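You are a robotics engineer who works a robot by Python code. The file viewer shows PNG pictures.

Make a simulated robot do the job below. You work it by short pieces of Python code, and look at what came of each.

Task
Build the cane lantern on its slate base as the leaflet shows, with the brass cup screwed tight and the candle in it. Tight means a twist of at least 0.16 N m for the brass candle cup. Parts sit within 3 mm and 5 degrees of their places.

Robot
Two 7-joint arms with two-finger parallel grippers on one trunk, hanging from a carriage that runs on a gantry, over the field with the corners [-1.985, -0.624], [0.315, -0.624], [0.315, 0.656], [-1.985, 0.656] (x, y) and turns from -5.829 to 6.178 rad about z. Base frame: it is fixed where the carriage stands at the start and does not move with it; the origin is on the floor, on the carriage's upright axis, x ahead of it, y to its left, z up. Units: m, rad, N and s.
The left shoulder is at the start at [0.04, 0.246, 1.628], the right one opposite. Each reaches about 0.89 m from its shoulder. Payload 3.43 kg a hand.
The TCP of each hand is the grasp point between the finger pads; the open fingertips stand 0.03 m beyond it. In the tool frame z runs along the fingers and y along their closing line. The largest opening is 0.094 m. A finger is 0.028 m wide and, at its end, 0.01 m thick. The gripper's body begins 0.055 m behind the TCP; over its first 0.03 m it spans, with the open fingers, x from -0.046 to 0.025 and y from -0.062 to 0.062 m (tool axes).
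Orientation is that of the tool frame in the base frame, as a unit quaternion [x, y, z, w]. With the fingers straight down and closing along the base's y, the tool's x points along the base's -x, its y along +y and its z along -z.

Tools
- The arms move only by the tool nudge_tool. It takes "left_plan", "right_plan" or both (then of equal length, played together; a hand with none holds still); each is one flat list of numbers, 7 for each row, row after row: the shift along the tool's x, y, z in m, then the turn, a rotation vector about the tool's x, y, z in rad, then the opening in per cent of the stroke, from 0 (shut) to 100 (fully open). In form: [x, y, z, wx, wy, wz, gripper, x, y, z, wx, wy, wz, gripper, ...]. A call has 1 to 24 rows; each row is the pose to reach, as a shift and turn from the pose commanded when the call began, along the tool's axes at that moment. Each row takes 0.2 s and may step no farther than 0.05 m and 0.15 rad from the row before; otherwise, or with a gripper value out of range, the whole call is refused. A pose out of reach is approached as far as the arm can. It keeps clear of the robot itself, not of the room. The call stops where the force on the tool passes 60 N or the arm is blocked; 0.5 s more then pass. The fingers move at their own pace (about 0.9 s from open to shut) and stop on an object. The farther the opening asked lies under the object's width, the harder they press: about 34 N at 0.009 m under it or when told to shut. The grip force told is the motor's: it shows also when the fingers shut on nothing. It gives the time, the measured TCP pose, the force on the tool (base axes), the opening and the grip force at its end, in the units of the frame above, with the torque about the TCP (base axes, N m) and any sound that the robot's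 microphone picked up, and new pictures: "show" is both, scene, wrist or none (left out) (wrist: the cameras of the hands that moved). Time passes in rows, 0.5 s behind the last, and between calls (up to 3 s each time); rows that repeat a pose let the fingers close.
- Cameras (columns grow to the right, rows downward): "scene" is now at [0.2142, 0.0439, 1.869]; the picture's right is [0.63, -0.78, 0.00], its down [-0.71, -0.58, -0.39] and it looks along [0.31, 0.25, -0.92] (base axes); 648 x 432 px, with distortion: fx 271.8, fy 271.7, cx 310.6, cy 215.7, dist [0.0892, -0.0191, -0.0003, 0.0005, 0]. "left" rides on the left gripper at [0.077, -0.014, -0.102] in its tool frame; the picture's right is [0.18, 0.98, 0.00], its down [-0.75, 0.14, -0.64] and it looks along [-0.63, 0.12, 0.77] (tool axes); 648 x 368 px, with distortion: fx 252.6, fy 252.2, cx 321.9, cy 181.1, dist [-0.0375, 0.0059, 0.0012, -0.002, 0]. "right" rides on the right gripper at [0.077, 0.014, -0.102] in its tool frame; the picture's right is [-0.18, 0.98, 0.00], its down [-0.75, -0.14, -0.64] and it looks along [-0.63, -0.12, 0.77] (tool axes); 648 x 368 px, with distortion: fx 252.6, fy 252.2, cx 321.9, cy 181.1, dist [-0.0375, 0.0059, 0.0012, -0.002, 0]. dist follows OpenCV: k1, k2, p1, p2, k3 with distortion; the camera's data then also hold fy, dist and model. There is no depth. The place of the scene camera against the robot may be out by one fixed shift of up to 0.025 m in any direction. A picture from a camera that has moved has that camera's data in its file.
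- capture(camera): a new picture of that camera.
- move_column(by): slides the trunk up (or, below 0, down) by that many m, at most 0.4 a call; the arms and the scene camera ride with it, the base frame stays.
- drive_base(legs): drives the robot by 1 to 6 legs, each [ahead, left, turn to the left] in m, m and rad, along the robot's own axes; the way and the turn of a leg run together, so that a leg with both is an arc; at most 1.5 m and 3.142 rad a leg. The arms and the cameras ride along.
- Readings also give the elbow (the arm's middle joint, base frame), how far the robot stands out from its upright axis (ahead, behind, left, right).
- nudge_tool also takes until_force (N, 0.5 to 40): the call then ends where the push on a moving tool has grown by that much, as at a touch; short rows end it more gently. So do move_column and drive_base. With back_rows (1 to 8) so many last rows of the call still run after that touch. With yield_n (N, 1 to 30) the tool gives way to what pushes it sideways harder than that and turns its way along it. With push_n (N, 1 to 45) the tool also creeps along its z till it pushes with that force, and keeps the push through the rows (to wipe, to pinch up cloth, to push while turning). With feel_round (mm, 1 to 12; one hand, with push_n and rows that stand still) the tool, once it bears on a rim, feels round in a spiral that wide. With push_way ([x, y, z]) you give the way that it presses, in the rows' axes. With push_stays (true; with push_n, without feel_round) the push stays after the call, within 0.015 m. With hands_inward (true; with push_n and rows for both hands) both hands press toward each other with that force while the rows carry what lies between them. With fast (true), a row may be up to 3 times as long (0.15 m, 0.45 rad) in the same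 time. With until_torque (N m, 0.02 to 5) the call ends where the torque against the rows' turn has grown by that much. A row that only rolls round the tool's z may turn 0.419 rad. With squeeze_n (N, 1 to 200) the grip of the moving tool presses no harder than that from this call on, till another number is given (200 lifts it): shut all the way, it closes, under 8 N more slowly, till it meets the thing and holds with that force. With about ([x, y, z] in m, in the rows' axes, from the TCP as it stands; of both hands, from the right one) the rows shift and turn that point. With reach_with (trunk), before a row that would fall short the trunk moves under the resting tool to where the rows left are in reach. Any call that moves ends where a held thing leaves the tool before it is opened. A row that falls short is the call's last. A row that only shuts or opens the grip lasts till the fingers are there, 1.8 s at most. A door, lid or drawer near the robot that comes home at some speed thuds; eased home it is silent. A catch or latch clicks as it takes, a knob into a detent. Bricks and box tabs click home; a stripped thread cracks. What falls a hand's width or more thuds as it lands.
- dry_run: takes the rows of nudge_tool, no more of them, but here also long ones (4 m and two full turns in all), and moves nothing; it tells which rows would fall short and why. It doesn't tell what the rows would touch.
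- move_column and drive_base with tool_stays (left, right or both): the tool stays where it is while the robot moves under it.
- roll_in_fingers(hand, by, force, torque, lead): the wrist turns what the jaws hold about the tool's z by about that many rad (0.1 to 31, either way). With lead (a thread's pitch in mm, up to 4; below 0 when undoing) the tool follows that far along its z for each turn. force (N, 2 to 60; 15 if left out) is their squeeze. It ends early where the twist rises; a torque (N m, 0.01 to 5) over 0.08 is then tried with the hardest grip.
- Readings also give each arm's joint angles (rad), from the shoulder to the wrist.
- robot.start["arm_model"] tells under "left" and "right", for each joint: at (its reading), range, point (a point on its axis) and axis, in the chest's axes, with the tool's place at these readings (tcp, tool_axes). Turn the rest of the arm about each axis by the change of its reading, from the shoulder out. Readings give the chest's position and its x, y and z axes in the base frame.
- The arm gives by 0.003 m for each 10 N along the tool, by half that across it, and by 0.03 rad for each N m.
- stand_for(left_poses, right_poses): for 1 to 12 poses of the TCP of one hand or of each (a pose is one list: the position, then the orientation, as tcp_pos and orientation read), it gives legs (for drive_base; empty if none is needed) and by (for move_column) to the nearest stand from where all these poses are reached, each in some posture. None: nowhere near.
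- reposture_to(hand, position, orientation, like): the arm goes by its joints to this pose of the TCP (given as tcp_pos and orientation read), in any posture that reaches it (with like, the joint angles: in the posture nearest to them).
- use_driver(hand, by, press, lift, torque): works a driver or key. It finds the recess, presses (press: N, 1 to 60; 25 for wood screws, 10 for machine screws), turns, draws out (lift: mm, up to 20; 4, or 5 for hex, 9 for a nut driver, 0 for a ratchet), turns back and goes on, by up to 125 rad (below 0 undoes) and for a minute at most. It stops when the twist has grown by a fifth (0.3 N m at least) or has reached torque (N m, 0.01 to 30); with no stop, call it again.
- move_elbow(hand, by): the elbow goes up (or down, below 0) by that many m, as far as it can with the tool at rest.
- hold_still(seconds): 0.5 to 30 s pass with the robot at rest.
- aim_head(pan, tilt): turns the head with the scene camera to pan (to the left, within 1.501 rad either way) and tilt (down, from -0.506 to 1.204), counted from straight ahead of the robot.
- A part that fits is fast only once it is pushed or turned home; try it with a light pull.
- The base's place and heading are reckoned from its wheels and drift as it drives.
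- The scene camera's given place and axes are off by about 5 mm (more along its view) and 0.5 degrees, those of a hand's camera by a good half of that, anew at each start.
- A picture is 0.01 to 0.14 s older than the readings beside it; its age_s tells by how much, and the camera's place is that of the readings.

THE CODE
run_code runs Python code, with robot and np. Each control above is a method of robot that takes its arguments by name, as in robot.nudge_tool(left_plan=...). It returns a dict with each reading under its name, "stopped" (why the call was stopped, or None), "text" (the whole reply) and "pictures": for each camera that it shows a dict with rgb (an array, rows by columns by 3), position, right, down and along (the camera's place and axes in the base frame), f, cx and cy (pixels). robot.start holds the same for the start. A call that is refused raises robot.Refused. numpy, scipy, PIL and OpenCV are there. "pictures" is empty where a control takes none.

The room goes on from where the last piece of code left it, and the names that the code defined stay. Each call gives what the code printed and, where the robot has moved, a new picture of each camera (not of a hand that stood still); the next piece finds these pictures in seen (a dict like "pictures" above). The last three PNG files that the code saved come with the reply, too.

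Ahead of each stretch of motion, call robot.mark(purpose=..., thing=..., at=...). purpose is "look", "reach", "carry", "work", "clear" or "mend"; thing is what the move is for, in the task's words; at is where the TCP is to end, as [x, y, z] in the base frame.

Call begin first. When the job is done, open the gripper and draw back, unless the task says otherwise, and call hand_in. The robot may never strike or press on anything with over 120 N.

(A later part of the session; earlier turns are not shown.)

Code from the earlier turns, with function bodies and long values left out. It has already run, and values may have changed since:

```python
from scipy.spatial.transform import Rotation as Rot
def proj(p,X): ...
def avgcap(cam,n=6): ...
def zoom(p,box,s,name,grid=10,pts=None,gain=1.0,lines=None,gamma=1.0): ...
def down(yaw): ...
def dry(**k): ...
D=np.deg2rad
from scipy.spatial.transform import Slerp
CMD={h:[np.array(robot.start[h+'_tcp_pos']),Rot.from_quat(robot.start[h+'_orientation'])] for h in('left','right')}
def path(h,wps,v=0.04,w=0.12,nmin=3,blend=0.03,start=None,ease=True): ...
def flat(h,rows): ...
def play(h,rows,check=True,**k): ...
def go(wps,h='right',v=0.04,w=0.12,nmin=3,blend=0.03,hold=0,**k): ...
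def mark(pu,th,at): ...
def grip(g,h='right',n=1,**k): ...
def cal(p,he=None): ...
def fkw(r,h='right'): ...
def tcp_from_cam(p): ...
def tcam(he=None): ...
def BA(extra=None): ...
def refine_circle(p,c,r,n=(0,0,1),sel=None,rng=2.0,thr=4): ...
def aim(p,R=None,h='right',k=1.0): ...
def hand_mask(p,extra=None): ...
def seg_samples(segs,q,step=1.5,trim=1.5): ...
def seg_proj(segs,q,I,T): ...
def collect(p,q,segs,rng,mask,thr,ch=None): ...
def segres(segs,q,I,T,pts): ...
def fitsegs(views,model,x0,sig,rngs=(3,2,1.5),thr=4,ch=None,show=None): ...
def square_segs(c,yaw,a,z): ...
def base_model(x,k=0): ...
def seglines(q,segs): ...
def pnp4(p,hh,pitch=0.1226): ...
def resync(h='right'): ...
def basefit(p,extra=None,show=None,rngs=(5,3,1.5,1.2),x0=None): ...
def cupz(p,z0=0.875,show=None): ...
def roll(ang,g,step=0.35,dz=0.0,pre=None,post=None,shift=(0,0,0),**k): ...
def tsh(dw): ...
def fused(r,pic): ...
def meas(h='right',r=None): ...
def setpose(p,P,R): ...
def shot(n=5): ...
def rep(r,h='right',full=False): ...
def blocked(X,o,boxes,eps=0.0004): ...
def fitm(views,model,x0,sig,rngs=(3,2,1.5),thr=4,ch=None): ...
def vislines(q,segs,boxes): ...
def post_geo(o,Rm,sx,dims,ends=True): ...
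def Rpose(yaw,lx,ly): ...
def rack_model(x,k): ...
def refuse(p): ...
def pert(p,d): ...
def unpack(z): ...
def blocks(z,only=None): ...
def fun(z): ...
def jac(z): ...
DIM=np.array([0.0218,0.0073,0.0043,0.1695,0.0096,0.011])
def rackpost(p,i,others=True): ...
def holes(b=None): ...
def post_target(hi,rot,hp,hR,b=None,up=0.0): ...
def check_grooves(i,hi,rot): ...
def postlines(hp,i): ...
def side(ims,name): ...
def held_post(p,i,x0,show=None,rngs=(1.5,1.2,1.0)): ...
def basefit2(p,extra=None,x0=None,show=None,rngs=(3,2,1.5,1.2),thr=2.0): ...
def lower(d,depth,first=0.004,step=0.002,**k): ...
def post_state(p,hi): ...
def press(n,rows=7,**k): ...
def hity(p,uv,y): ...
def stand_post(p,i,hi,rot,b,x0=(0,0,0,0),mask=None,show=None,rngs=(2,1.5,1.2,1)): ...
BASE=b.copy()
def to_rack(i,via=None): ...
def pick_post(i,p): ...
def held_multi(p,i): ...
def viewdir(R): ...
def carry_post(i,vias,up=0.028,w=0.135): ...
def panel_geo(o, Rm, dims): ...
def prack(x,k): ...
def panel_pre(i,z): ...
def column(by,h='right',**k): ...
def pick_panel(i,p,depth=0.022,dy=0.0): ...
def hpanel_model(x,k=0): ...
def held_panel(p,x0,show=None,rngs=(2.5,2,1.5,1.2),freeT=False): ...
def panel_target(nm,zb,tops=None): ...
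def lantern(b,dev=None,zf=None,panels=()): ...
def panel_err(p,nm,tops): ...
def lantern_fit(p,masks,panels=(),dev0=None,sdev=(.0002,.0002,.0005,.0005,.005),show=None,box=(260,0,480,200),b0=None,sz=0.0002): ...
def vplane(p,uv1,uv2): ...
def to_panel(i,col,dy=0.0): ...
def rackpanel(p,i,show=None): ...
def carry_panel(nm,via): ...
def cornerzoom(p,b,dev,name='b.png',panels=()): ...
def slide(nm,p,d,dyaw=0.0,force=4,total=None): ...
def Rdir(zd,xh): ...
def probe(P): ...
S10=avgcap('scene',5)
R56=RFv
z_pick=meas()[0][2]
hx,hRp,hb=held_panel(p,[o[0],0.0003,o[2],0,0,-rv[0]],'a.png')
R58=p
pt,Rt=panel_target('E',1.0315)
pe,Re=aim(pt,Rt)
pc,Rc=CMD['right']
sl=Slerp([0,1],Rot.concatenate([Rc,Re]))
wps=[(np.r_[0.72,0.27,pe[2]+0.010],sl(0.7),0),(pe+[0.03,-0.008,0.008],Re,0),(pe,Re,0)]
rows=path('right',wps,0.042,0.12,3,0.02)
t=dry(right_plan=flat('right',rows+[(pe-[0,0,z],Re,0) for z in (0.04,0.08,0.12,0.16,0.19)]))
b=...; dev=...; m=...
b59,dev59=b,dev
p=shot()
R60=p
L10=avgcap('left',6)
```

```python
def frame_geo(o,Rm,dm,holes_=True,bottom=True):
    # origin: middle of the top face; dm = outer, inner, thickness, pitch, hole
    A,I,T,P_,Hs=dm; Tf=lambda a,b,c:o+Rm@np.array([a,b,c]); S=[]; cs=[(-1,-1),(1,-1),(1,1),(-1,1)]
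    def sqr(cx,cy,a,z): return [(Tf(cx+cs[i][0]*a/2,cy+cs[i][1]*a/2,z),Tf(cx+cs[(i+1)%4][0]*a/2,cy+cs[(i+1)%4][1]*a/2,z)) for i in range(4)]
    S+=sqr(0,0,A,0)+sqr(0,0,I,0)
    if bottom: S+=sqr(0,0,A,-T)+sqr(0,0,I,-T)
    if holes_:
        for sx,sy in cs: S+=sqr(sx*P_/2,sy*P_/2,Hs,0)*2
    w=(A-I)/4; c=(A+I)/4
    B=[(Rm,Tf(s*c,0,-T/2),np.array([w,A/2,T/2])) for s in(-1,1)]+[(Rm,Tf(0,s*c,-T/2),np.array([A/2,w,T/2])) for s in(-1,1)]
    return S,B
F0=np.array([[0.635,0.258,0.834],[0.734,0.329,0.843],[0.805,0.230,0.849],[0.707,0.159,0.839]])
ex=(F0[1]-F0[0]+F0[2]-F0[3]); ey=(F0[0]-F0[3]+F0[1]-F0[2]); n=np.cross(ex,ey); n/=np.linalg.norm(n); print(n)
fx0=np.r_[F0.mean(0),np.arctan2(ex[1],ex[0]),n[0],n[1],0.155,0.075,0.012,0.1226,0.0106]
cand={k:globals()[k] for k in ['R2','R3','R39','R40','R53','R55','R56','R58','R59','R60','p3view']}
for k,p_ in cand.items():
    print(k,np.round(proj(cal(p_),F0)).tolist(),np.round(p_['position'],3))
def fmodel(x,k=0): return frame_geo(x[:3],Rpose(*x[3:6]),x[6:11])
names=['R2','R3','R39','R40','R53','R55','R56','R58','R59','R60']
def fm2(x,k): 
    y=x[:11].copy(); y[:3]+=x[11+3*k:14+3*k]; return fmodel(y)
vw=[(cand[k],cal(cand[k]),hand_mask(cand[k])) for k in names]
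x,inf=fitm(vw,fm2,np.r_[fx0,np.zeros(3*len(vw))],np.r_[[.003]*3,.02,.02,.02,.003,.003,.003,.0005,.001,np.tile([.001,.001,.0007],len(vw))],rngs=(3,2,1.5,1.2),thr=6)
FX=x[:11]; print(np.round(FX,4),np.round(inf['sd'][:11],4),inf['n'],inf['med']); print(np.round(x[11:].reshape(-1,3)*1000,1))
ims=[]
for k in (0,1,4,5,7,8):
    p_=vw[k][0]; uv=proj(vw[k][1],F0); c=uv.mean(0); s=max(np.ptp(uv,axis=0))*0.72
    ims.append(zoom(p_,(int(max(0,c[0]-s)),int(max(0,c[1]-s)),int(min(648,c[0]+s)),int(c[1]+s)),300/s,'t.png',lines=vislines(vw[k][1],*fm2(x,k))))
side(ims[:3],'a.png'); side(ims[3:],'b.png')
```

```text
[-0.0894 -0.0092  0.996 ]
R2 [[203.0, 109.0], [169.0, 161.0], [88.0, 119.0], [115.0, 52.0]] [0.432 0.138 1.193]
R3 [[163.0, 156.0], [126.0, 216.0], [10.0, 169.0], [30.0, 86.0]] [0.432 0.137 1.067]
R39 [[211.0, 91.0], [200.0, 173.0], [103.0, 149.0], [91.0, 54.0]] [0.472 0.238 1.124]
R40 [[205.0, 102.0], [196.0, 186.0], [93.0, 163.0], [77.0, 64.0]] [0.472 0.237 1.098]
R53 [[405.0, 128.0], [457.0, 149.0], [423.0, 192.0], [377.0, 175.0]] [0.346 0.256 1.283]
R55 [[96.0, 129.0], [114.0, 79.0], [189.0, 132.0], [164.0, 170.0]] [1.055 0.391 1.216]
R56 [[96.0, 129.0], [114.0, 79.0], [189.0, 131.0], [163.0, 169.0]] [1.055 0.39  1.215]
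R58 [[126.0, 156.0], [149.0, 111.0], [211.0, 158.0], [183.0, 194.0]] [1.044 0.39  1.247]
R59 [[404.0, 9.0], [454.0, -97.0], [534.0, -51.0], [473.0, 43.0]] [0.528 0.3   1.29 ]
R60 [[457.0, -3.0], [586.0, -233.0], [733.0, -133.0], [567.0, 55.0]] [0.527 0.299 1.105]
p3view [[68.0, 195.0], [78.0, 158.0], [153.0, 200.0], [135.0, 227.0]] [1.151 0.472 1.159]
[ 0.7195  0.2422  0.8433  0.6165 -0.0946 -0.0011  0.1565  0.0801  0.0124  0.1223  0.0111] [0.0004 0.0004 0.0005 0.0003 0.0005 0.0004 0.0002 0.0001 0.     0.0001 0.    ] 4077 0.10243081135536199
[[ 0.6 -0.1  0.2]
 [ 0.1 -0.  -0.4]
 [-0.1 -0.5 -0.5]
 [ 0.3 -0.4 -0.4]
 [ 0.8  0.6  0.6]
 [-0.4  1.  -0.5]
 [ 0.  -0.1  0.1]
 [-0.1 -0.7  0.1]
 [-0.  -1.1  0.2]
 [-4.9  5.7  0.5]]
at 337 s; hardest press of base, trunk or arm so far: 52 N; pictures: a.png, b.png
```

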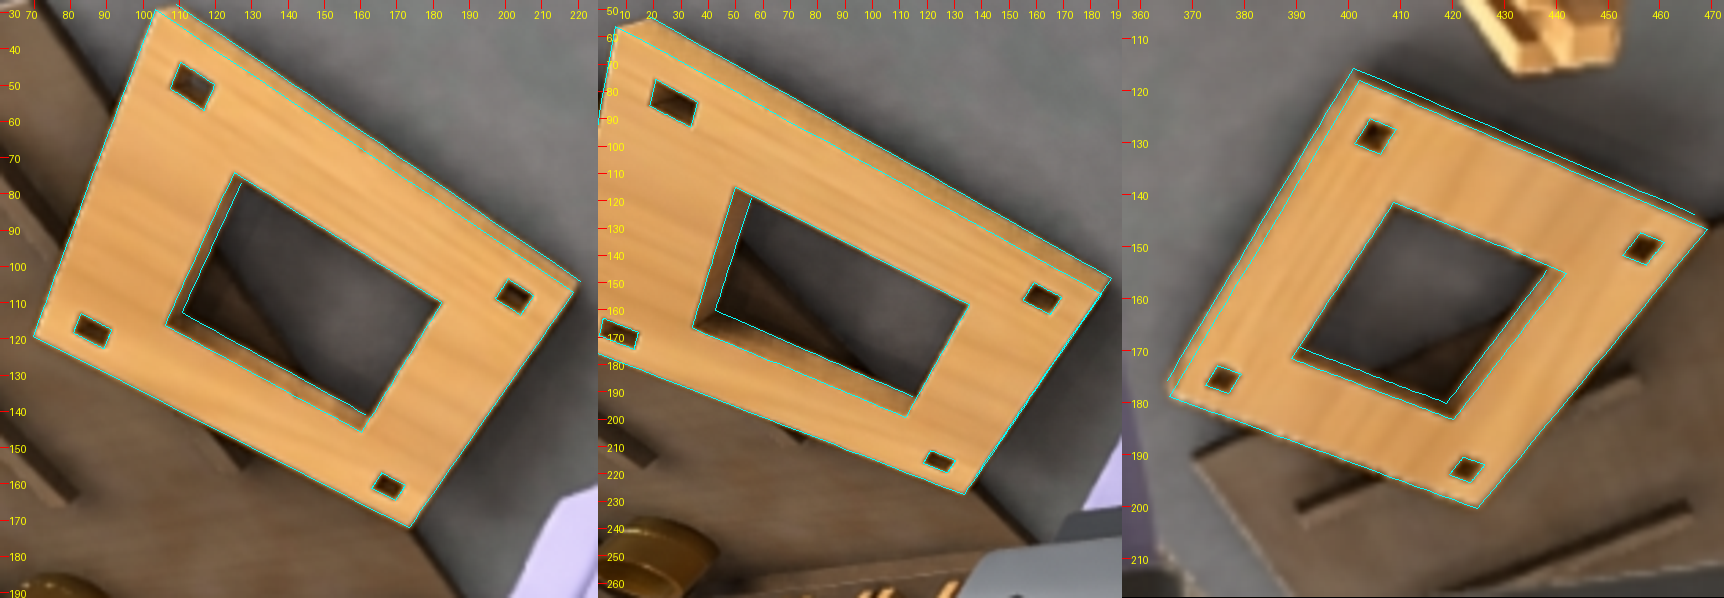

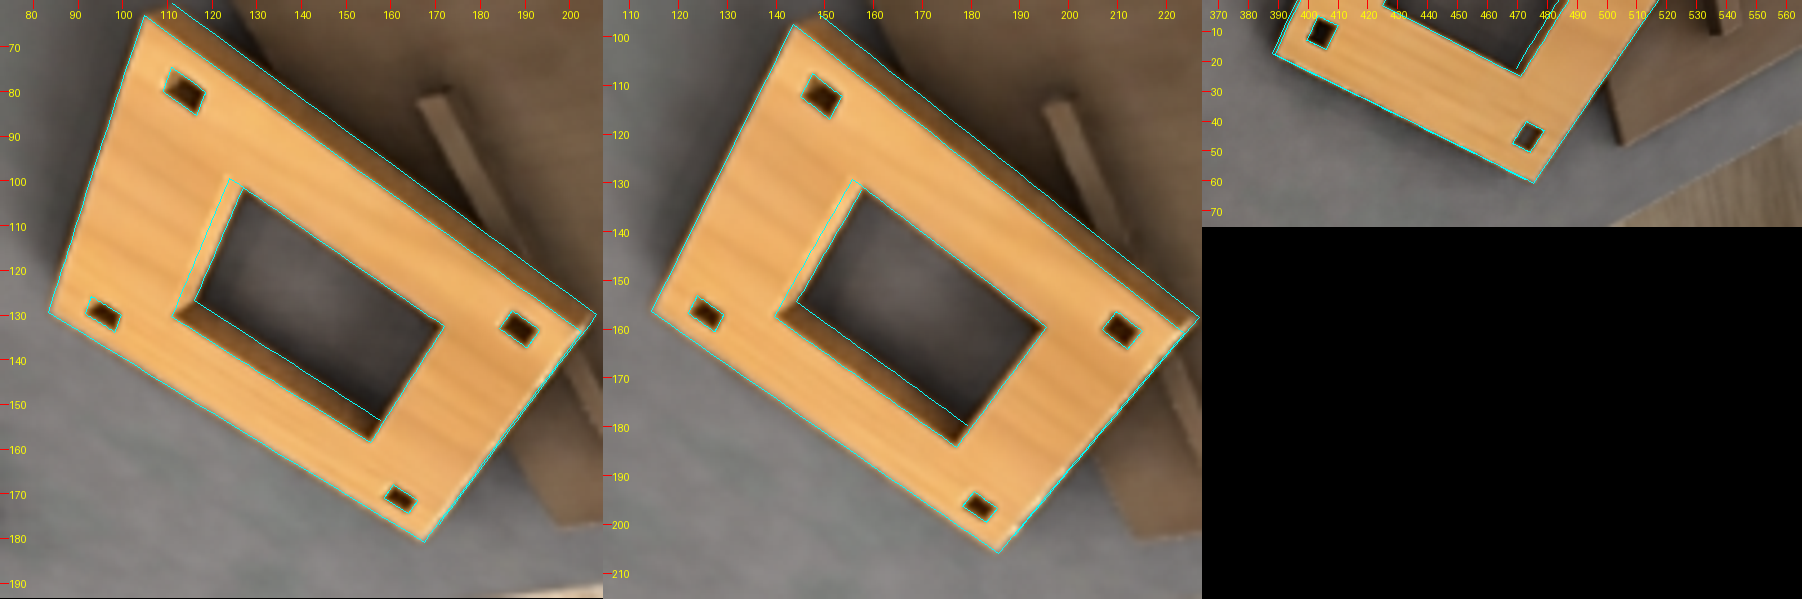

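```python
FD=np.array([0.1565,0.0801,0.0122,0.1224,0.011])
def frame_grasp(fx,h=0.0155):
    Rf=Rot.from_matrix(Rpose(*fx[3:6])); return fx[:3]+Rf.apply([0,-(FD[0]+FD[1])/4,h]),Rf*down(np.pi)
pc,Rc=CMD['right']; mark('clear','panel 4',pc+[0,0,0.09])
r=grip(28)
pp,Rp=frame_grasp(FX,0.06); pe,Re=aim(pp,Rp); sl=Slerp([0,1],Rot.concatenate([Rc,Re]))
mark('reach','top frame',frame_grasp(FX)[0])
r=go([(pc+[0,0,0.088],Rc,30),(np.array([0.59,0.225,1.075]),sl(0.35),45),(pe+[-0.02,0,0.04],Re,62),(pe,Re,62)],v=0.036,blend=0.02)
p=shot(); R61=p
def fit_frame(p,fx,show=None,sig=(.002,.002,.001,.004,.003,.003)):
    x,inf=fitm([(p,cal(p),hand_mask(p))],lambda x,k:fmodel(np.r_[x,FD]),fx[:6],sig,rngs=(4,3,2,1.5,1.2),thr=6)
    print('frame',np.round(x,4),(np.abs(inf['rr'])<.4).sum(),inf['n'])
    if show: zoom(p,(0,0,450,260),3.5,show,lines=vislines(cal(p),*fmodel(np.r_[x,FD])))
    return x
FX2=fit_frame(p,FX,'a.png')
```

```text
t 337.9 stop: None | p [0.4903 0.2481 0.9933] yaw -112.97 lean [-3.02 -7.65] F [0.29, -0.04, -0.1] M [-0.01, 0.0, 0.01] open 0.0266 0.0 chest 1.624
   q [0.846, 0.572, -2.234, 1.869, -0.553, -0.991, -0.159] elb [0.729, 0.3307, 1.4107] meas-cmd [-0.0001 -0.0001  0.    ] [-0.03  0.04  0.01]
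t 341.7 stop: None | p [0.7481 0.1941 0.9066] yaw -144.72 lean [-5.25 -0.22] F [0.3, 0.1, 0.4] M [-0.01, 0.01, -0.01] open 0.0586 0.0 chest 1.6239
   q [0.572, 1.0, -2.162, 1.477, -0.086, -0.466, -0.291] elb [0.8352, 0.2122, 1.4435] meas-cmd [0.0001 0.0002 0.0004] [ 0.16  0.21 -0.04]
frame [ 0.719   0.2429  0.8436  0.6181 -0.0931  0.0036] 479 555
at 342 s; hardest press of base, trunk or arm so far: 52 N; pictures: scene, right, a.png
```

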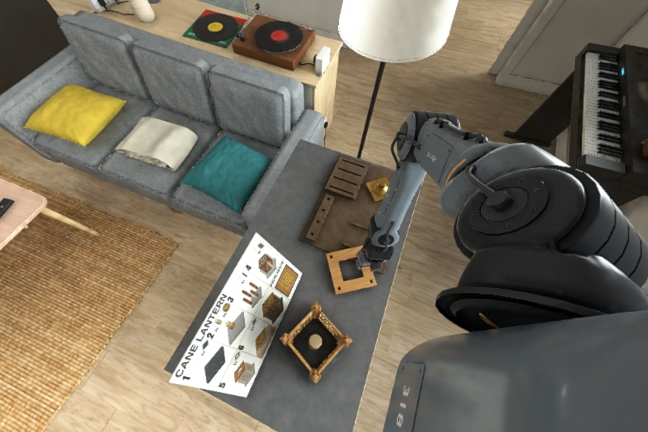

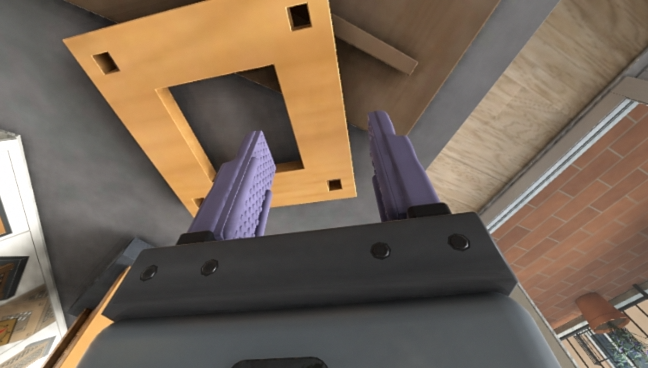

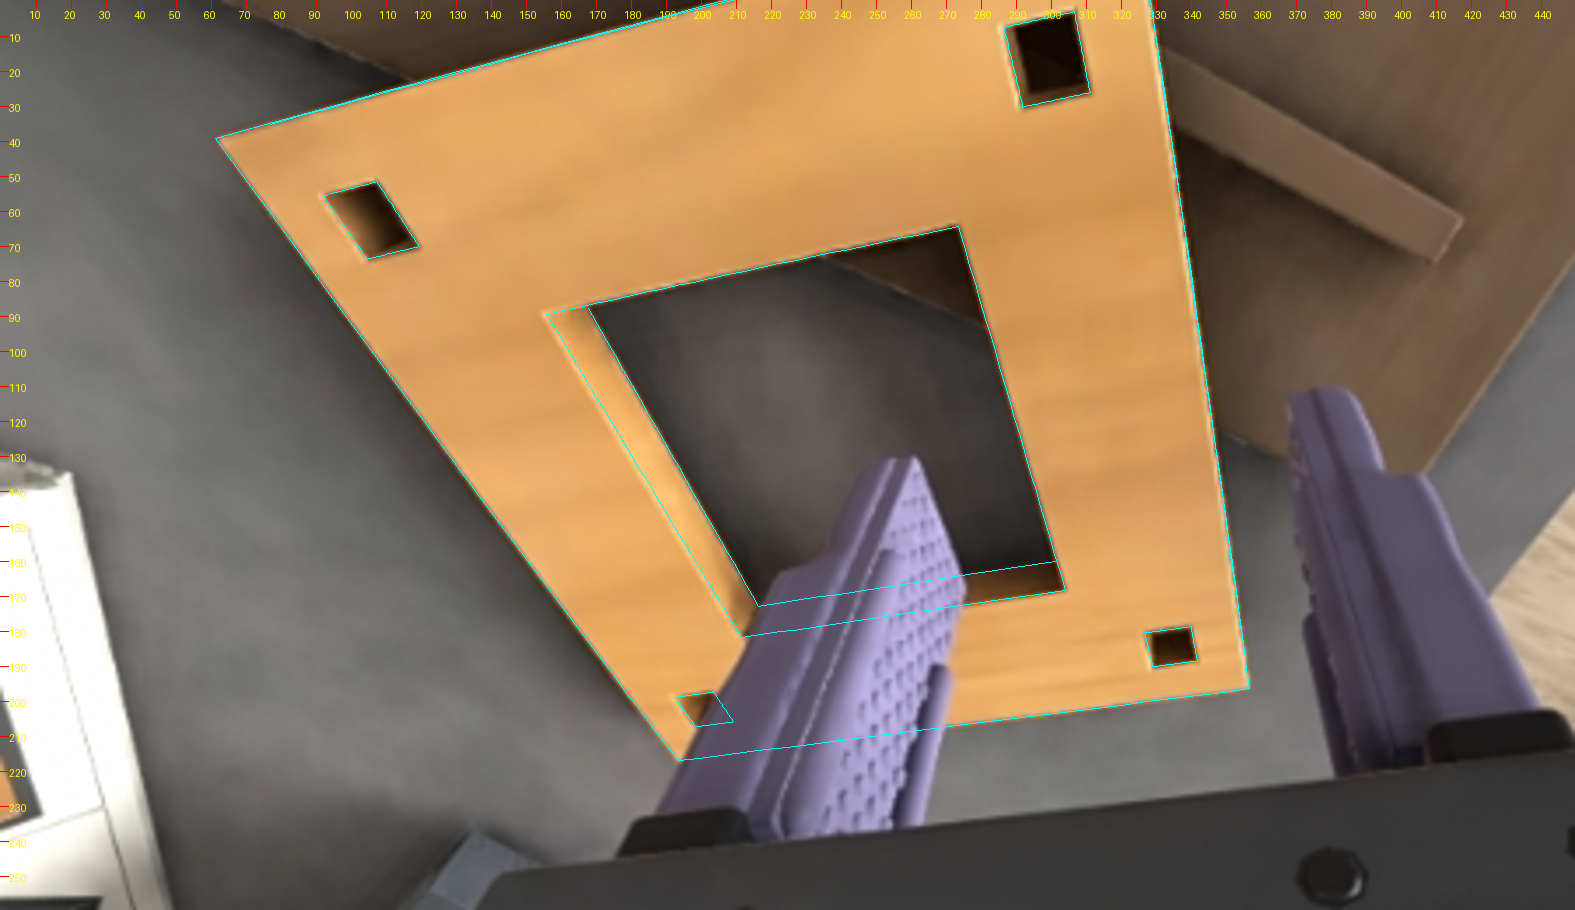

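```python
pg,Rg=frame_grasp(FX2,0.0155); pe,Re=aim(pg,Rg); mark('reach','top frame',pg)
rows=path('right',[(pe,Re,55)],v=0.015)+[(pe,Re,55),(pe,Re,0)]
r=play('right',rows,squeeze_n=40)
p=shot(); R62=p; FX3=fit_frame(p,FX2,'a.png')
```

```text
t 344.3 stop: None | p [0.7513 0.1943 0.8626] yaw -144.78 lean [-5.34  0.24] F [0.0, 0.01, 0.23] M [-0.02, -0.1, 0.02] open 0.0374 33.2 chest 1.6239
   q [0.492, 0.871, -2.135, 1.258, -0.079, -0.377, -0.257] elb [0.8064, 0.2132, 1.4097] meas-cmd [-0.0002 -0.0003  0.0006] [ 0.14  0.2  -0.24]
frame [ 0.7193  0.2425  0.844   0.6155 -0.0932  0.0053] 387 501
at 344 s; hardest press of base, trunk or arm so far: 52 N; pictures: scene, right, a.png
```

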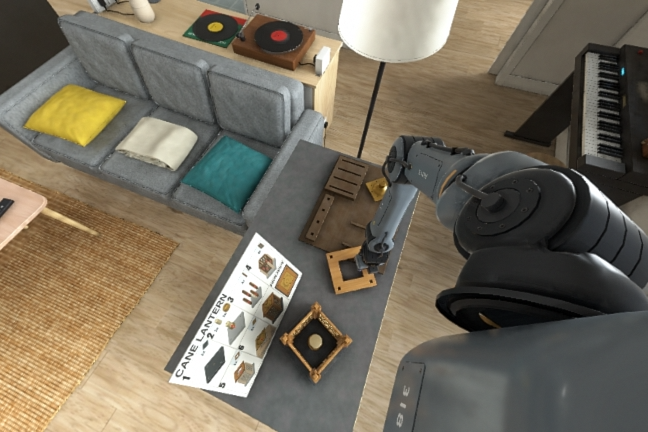

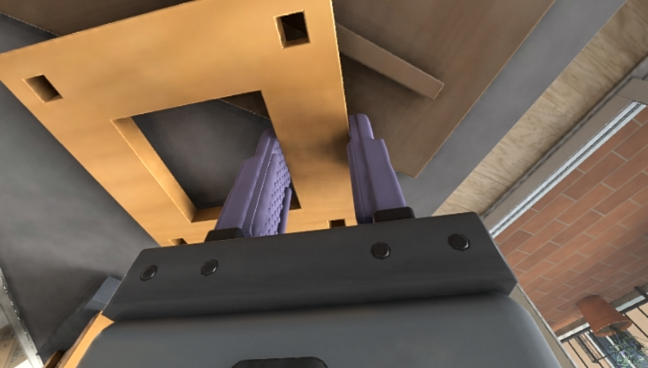

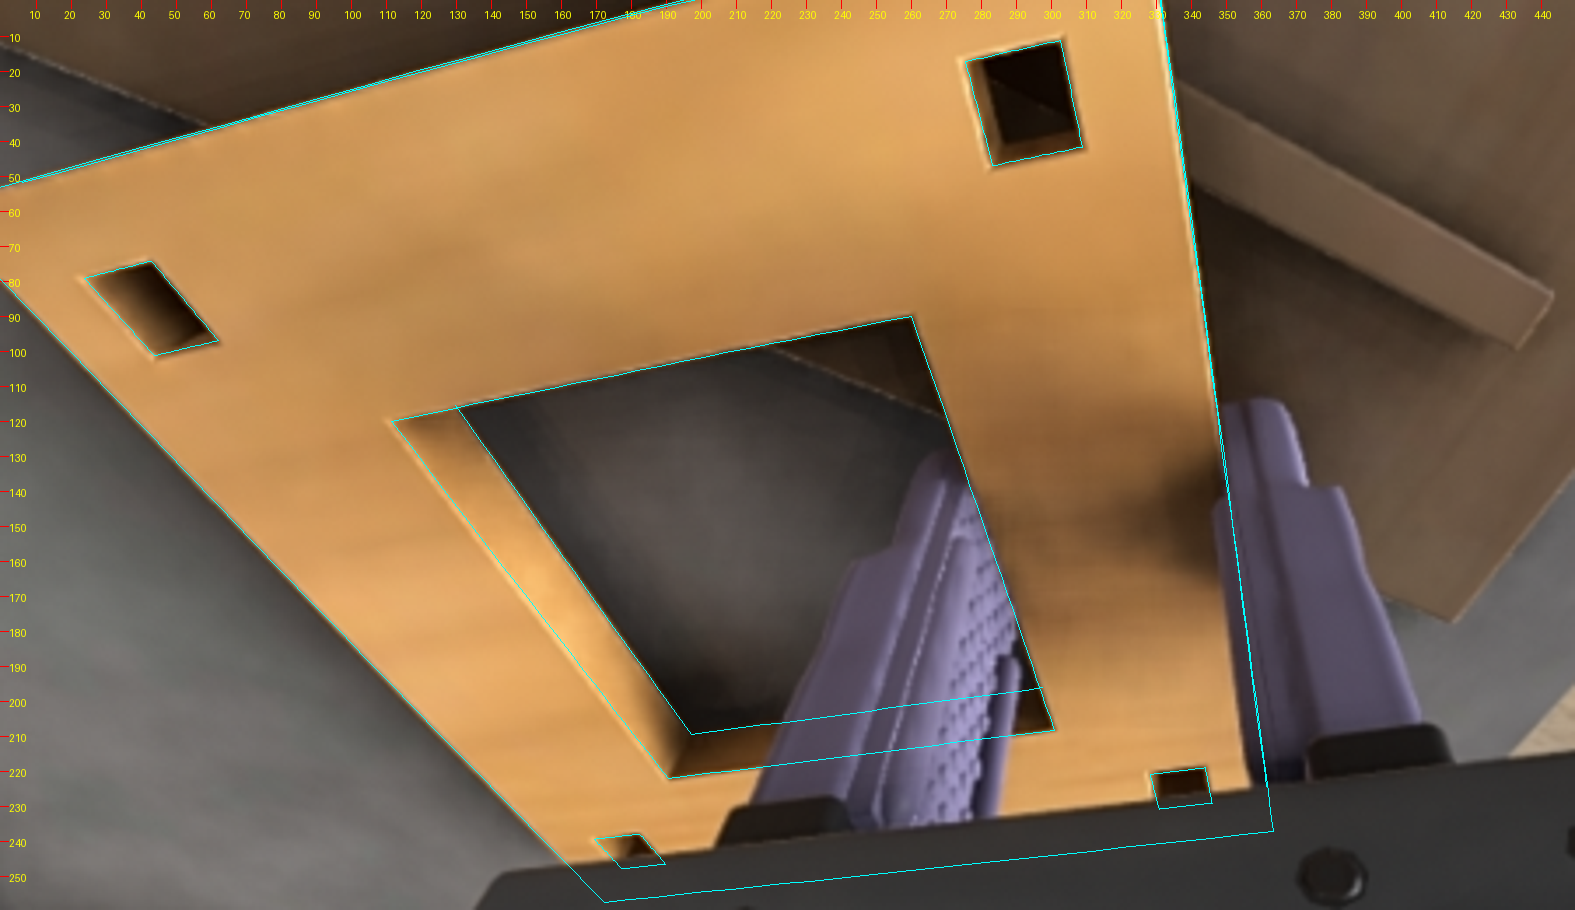

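```python
pc,Rc=CMD['right']; mark('carry','top frame',[0.488,0.248,1.044])
pe,Re=aim([0.715,0.205,1.07],down(D(232))); sl=Slerp([0,1],Rot.concatenate([Rc,Re]))
r=go([(pc+[-0.002,0,0.035],Rc,0),(pe,Re,0)],v=0.03,blend=0.015)
p=shot(); R63=p
Rtf=down(np.pi).inv().as_matrix()   # frame axes in the tool frame
def hframe(x): return frame_geo(x[:3],Rtf@Rpose(*x[3:6]),FD)
def held_frame(p,x0,show=None,rngs=(5,3,2,1.5,1.2)):
    x,inf=fitm([(p,tcam(),hand_mask(p))],lambda x,k:hframe(x),x0,[.001,.001,.002,.006,.02,.02],rngs=rngs,thr=5)
    print('held frame',np.round(x[:3],4),np.round(np.degrees(x[3:]),2),(np.abs(inf['rr'])<.4).sum(),inf['n'])
    if show: zoom(p,(0,0,450,260),3.5,show,lines=vislines(tcam(),*hframe(x)))
    return x
hf0=held_frame(R62,[0,-0.059,0.0155,0,0,0])
hf=held_frame(p,hf0,'a.png')
```

```text
t 346.9 stop: None | p [0.7147 0.2053 1.0696] yaw -127.85 lean [-0.09  0.1 ] F [0.3, -0.6, -0.9] M [-0.06, -0.03, 0.04] open 0.0374 33.8 chest 1.624
   q [0.768, 1.449, -2.054, 2.087, -0.346, -0.581, -0.672] elb [0.8954, 0.1513, 1.5625] meas-cmd [-0.0006 -0.      0.0001] [-0.04  0.14 -0.1 ]
held frame [ 0.0004 -0.0589  0.0153] [0.05 0.04 0.05] 397 501
held frame [ 0.0003 -0.0589  0.0151] [0.08 0.21 0.18] 298 454
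at 347 s; hardest press of base, trunk or arm so far: 52 N; pictures: scene, right, a.png
```

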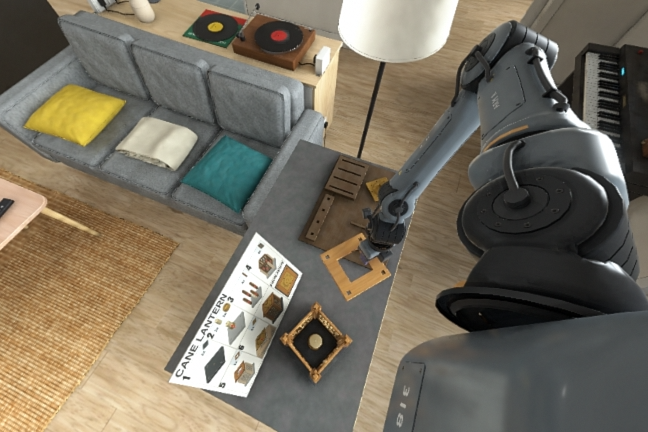

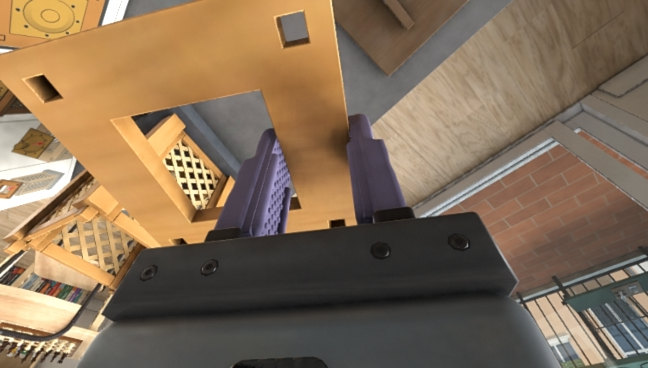

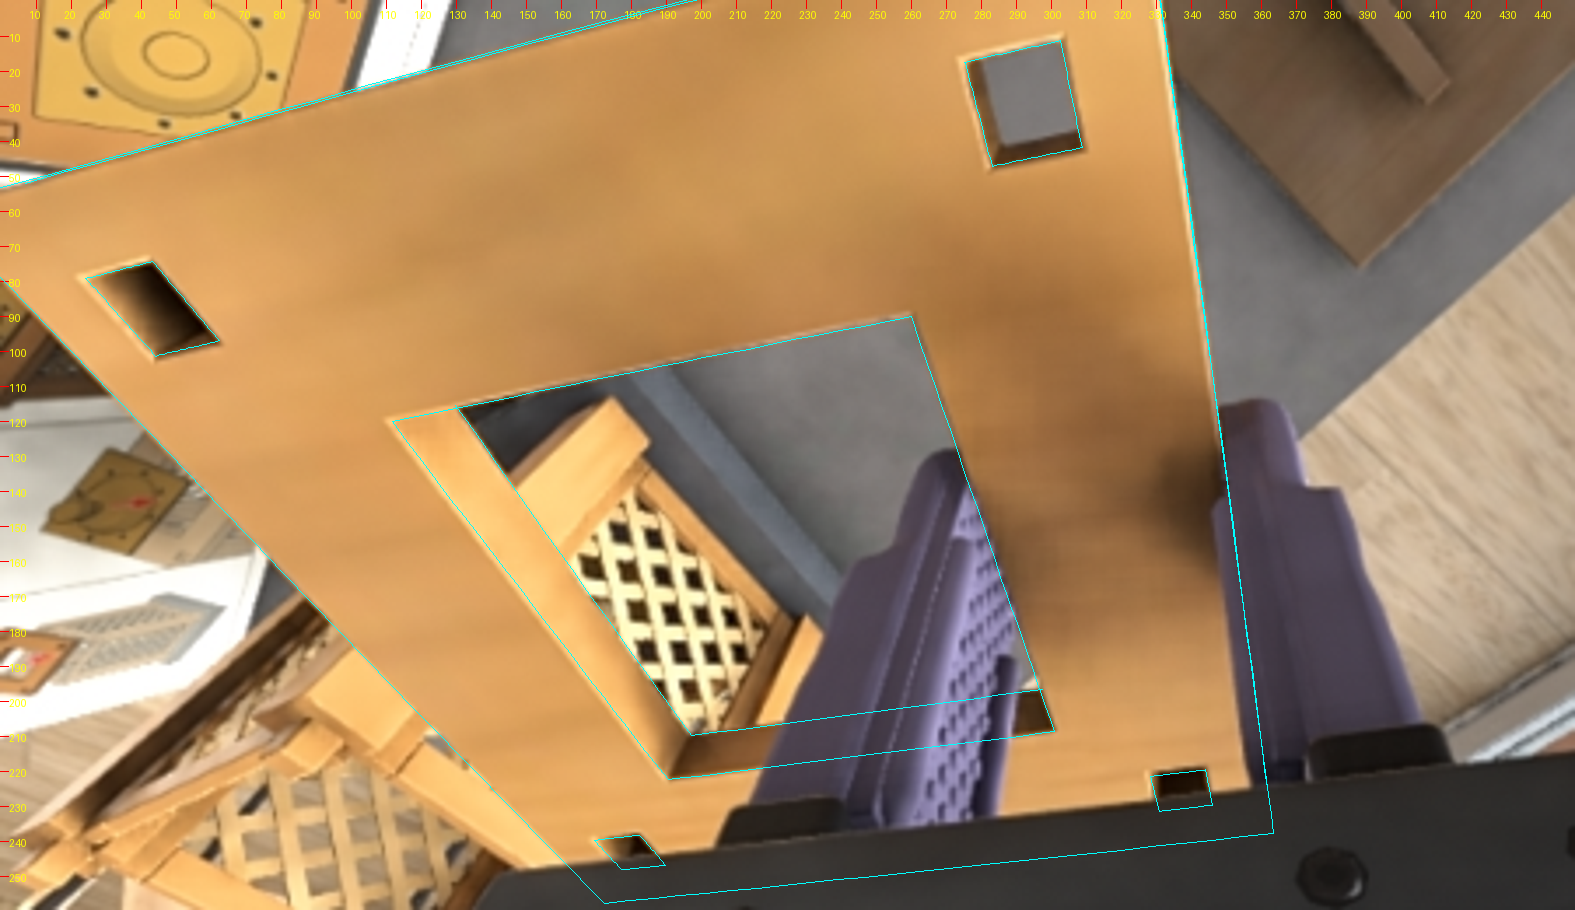

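```python
hf=(hf+hf0)/2
def frame_target(c,yaw,zb,hf):
    Rf=Rot.from_euler('z',yaw+np.pi/2); Rh=Rot.from_matrix(Rtf@Rpose(*hf[3:6])); Rt=Rf*Rh.inv()
    return np.r_[c,zb+FD[2]]-Rt.apply(hf[:3]),Rt
cL=np.array([0.4342,0.2709]); yL=-0.406
pt,Rt=frame_target(cL,yL,1.0315,hf); pe,Re=aim(pt,Rt); print(pt)
mark('carry','top frame',frame_target(cL,yL,1.016,hf)[0])
r=go([(pe+[0.03,-0.006,0.011],Re,0),(pe+[0,0,0.007],Re,0),(pe,Re,0)],v=0.03,blend=0.004)
p=shot(); R64=p
hf2=held_frame(p,hf,rngs=(1.5,1.2))
P,R=p['tcp']
def fworld(p,hf):
    P,R=p['tcp']; return P+R.apply(hf[:3]),R.as_matrix()@Rtf@Rpose(*hf[3:6])
fo,fR=fworld(p,hf); print(fo,Rot.from_matrix(fR).as_euler('zyx',degrees=True))
bL=b59.copy(); bL[3]=yL
S_,B_=lantern(bL,dev59,panels=('W','S','N','E')); Sf,Bf=frame_geo(fo,fR,FD)
zoom(p,(0,0,450,260),3.5,'a.png',lines=vislines(cal(p),S_+Sf,B_+Bf))
side([zoom(p,(265,0,320,55),15,'t.png',lines=vislines(cal(p),S_+Sf,B_+Bf)),zoom(p,(265,0,320,55),15,'t.png')],'b.png')
```

```text
[0.4881 0.2472 1.0587]
t 349.3 stop: None | p [0.4888 0.2474 1.0589] yaw -113.37 lean [-0.2  -0.37] F [0.1, -0.3, -1.9] M [-0.01, -0.09, -0.03] open 0.0374 33.5 chest 1.6233
   q [0.789, 0.733, -1.929, 2.059, -0.942, -0.913, -0.047] elb [0.768, 0.3008, 1.4242] meas-cmd [0.0001 0.0001 0.0003] [ 0.13 -0.14 -0.14]
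held frame [ 0.0003 -0.0588  0.015 ] [0.11 0.18 0.21] 307 470
[0.4349 0.2711 1.0437] [66.6999 -0.2599  0.205 ]
at 349 s; hardest press of base, trunk or arm so far: 52 N; pictures: scene, right, a.png, b.png
```

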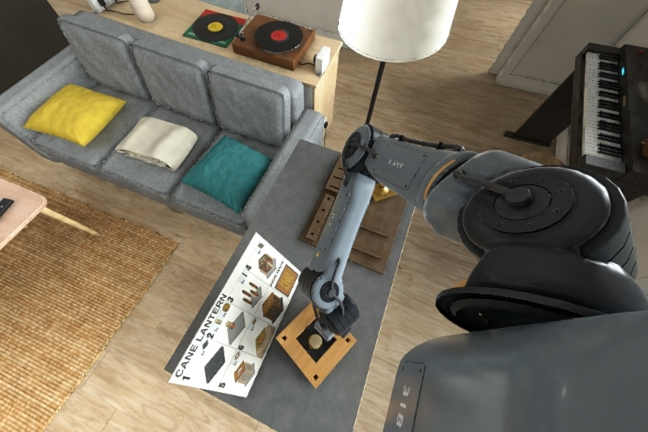

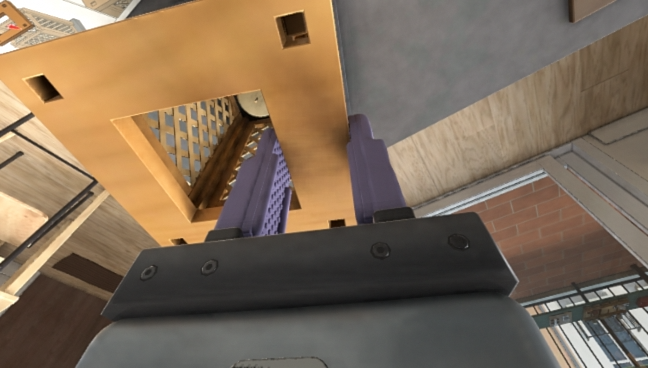

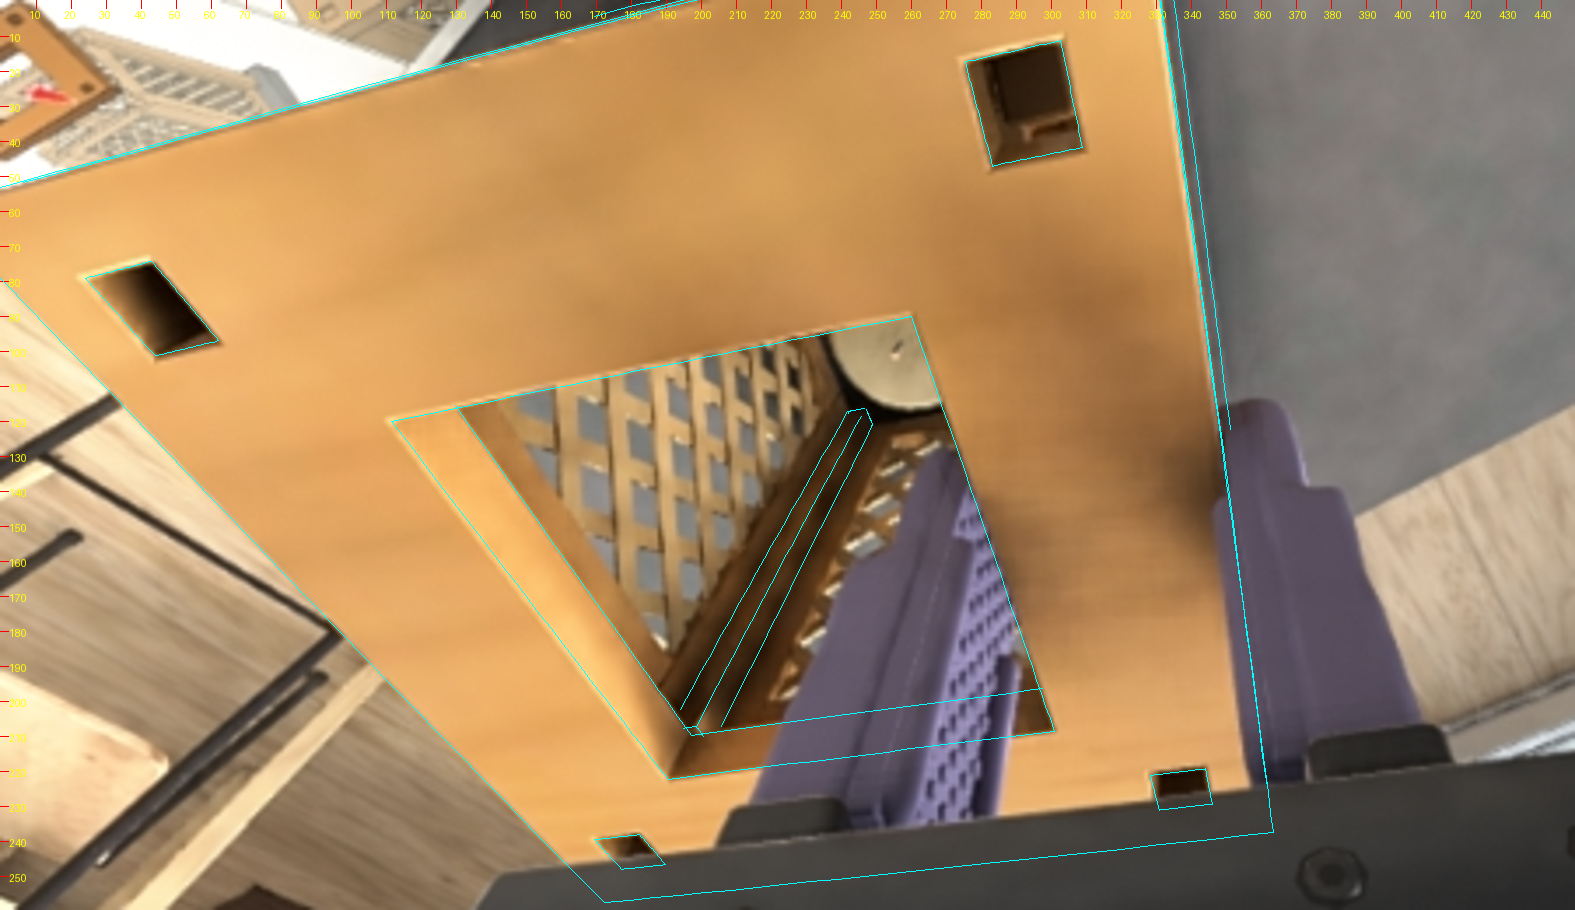

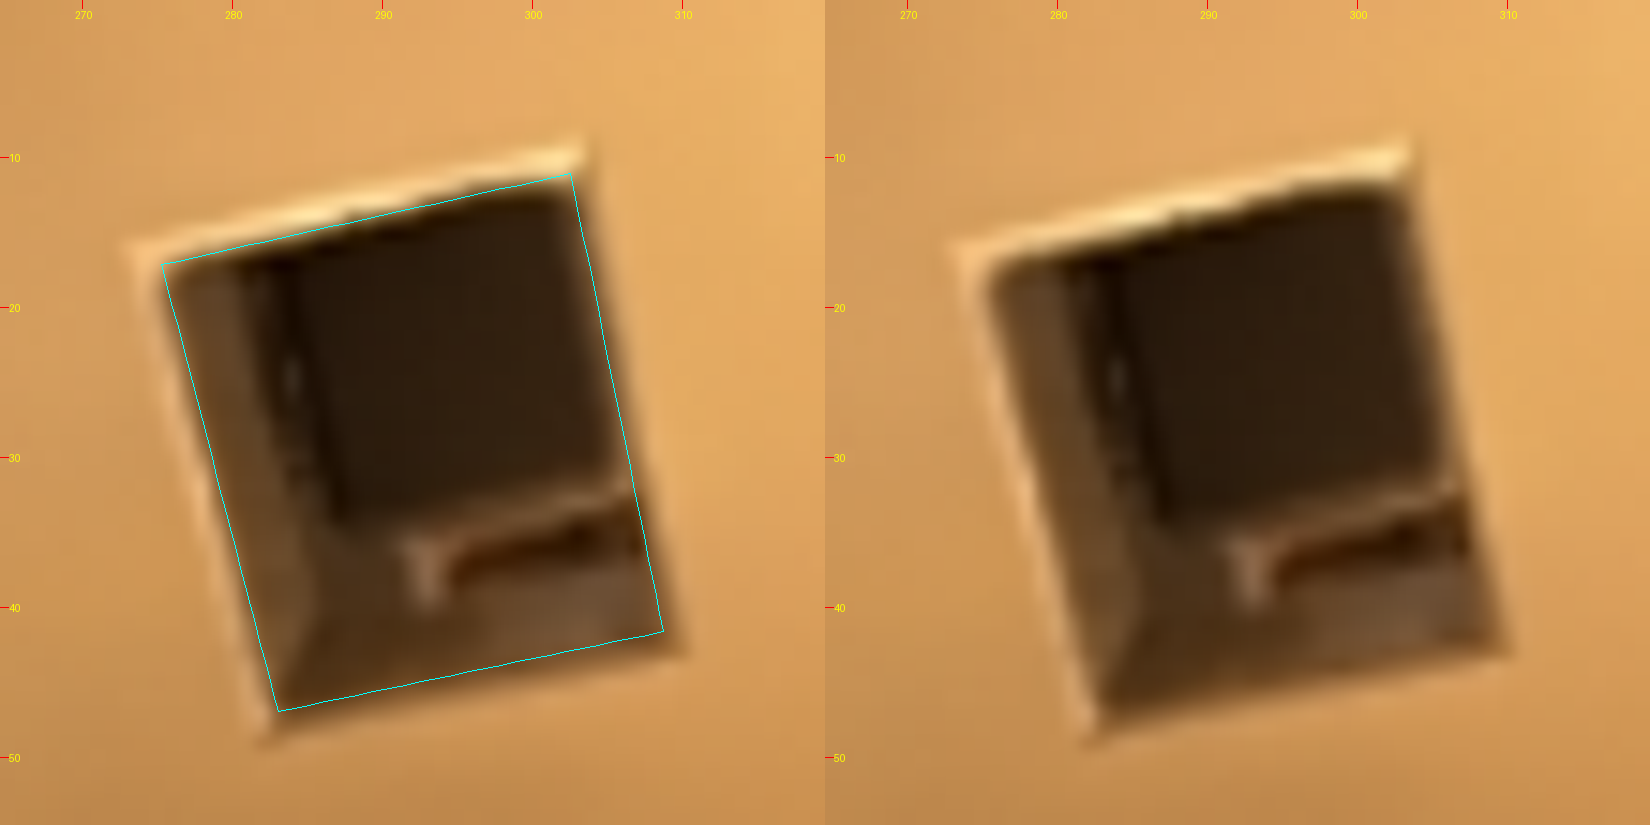

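```python
def hole_segs(fo,fR,z):
    cs=[(-1,-1),(1,-1),(1,1),(-1,1)]; S=[]
    for sx,sy in cs:
        Pn=[fo+fR@np.array([sx*FD[3]/2+a*FD[4]/2,sy*FD[3]/2+b_*FD[4]/2,z]) for a,b_ in cs]; S+=[(Pn[i],Pn[(i+1)%4]) for i in range(4)]
    return S
side([zoom(p,(265,0,320,55),15,'t.png',gamma=.5,lines=vislines(cal(p),S_,B_)),zoom(p,(265,0,320,55),15,'t.png',gamma=.5,lines=vislines(cal(p),hole_segs(fo,fR,-FD[2]),[]))],'b.png')
Hf=np.array([fo+fR@np.array([sx*FD[3]/2,sy*FD[3]/2,-FD[2]]) for sx,sy in ((-1,1),(1,1),(1,-1),(-1,-1))])
tp=holes(bL)+np.c_[dev59[:,:2]+dev59[:,2:4]*(DIM[3]+.011),np.full(4,DIM[3]+0.0015+.011)]
print(np.round((tp-Hf)*1000,1))
```

```text
[[-0.8 -0.6 -3.9]
 [-0.9 -0.4 -4.5]
 [-0.8 -0.1 -4.9]
 [-0.6 -0.1 -4.3]]
at 349 s; hardest press of base, trunk or arm so far: 52 N; pictures: b.png
```

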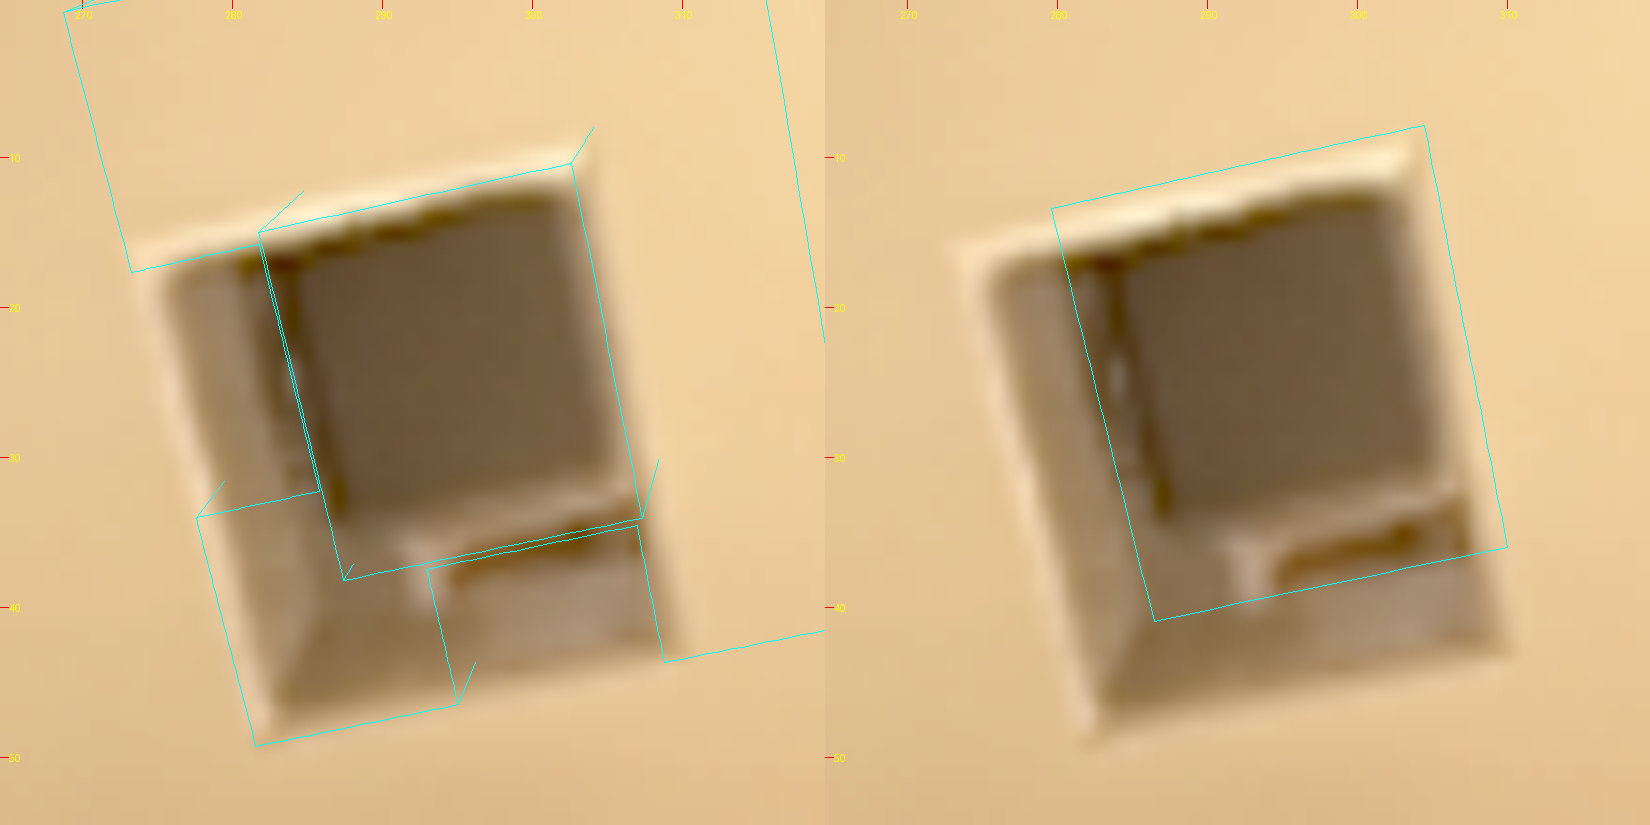

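```python
c2=fo[:2]+[-0.00055,-0.0003]
pt,Rt=frame_target(c2,yL,fo[2]-FD[2],hf); pe,Re=aim(pt,Rt); z0=meas()[0][2]
zs=[0.001,0.0025,0.004,0.0055,0.007,0.009,0.011,0.013,0.015,0.0165,0.018,0.0195]
r=play('right',[(pe-[0,0,z],Re,0) for z in zs],until_force=5)
p=shot(); R65=p; hf2=held_frame(p,hf,rngs=(2,1.5,1.2)); fo,fR=fworld(p,hf2); print(fo,'bottom',fo[2]-FD[2],Rot.from_matrix(fR).as_euler('zyx',degrees=True))
side([zoom(p,(265,0,320,55),15,'t.png',gamma=.7),zoom(p,(15,60,70,115),15,'t.png',gamma=.7)],'b.png')
```

```text
t 351.9 stop: stopped in row 11 (right hand): the force on the tool changed by as much as was asked; the commanded pose now lies on the row's line, as far along as the tool got | p [0.4898 0.2469 1.0452] yaw -113.45 lean [0.09 0.06] F [-0.4, -0.1, 0.9] M [-0.09, -0.09, -0.02] open 0.0374 33.4 chest 1.6232
   q [0.775, 0.733, -1.941, 2.018, -0.873, -0.895, -0.117] elb [0.7714, 0.2968, 1.4214] meas-cmd [ 0.0016 -0.0002  0.0062] [-0.09 -0.1  -0.26]
held frame [ 0.0003 -0.0588  0.0151] [0.09 0.18 0.26] 307 471
[0.436  0.2705 1.0302] bottom 1.017981839986724 [66.6422 -0.078  -0.3245]
at 352 s; hardest press of base, trunk or arm so far: 52 N; pictures: scene, right, b.png
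```

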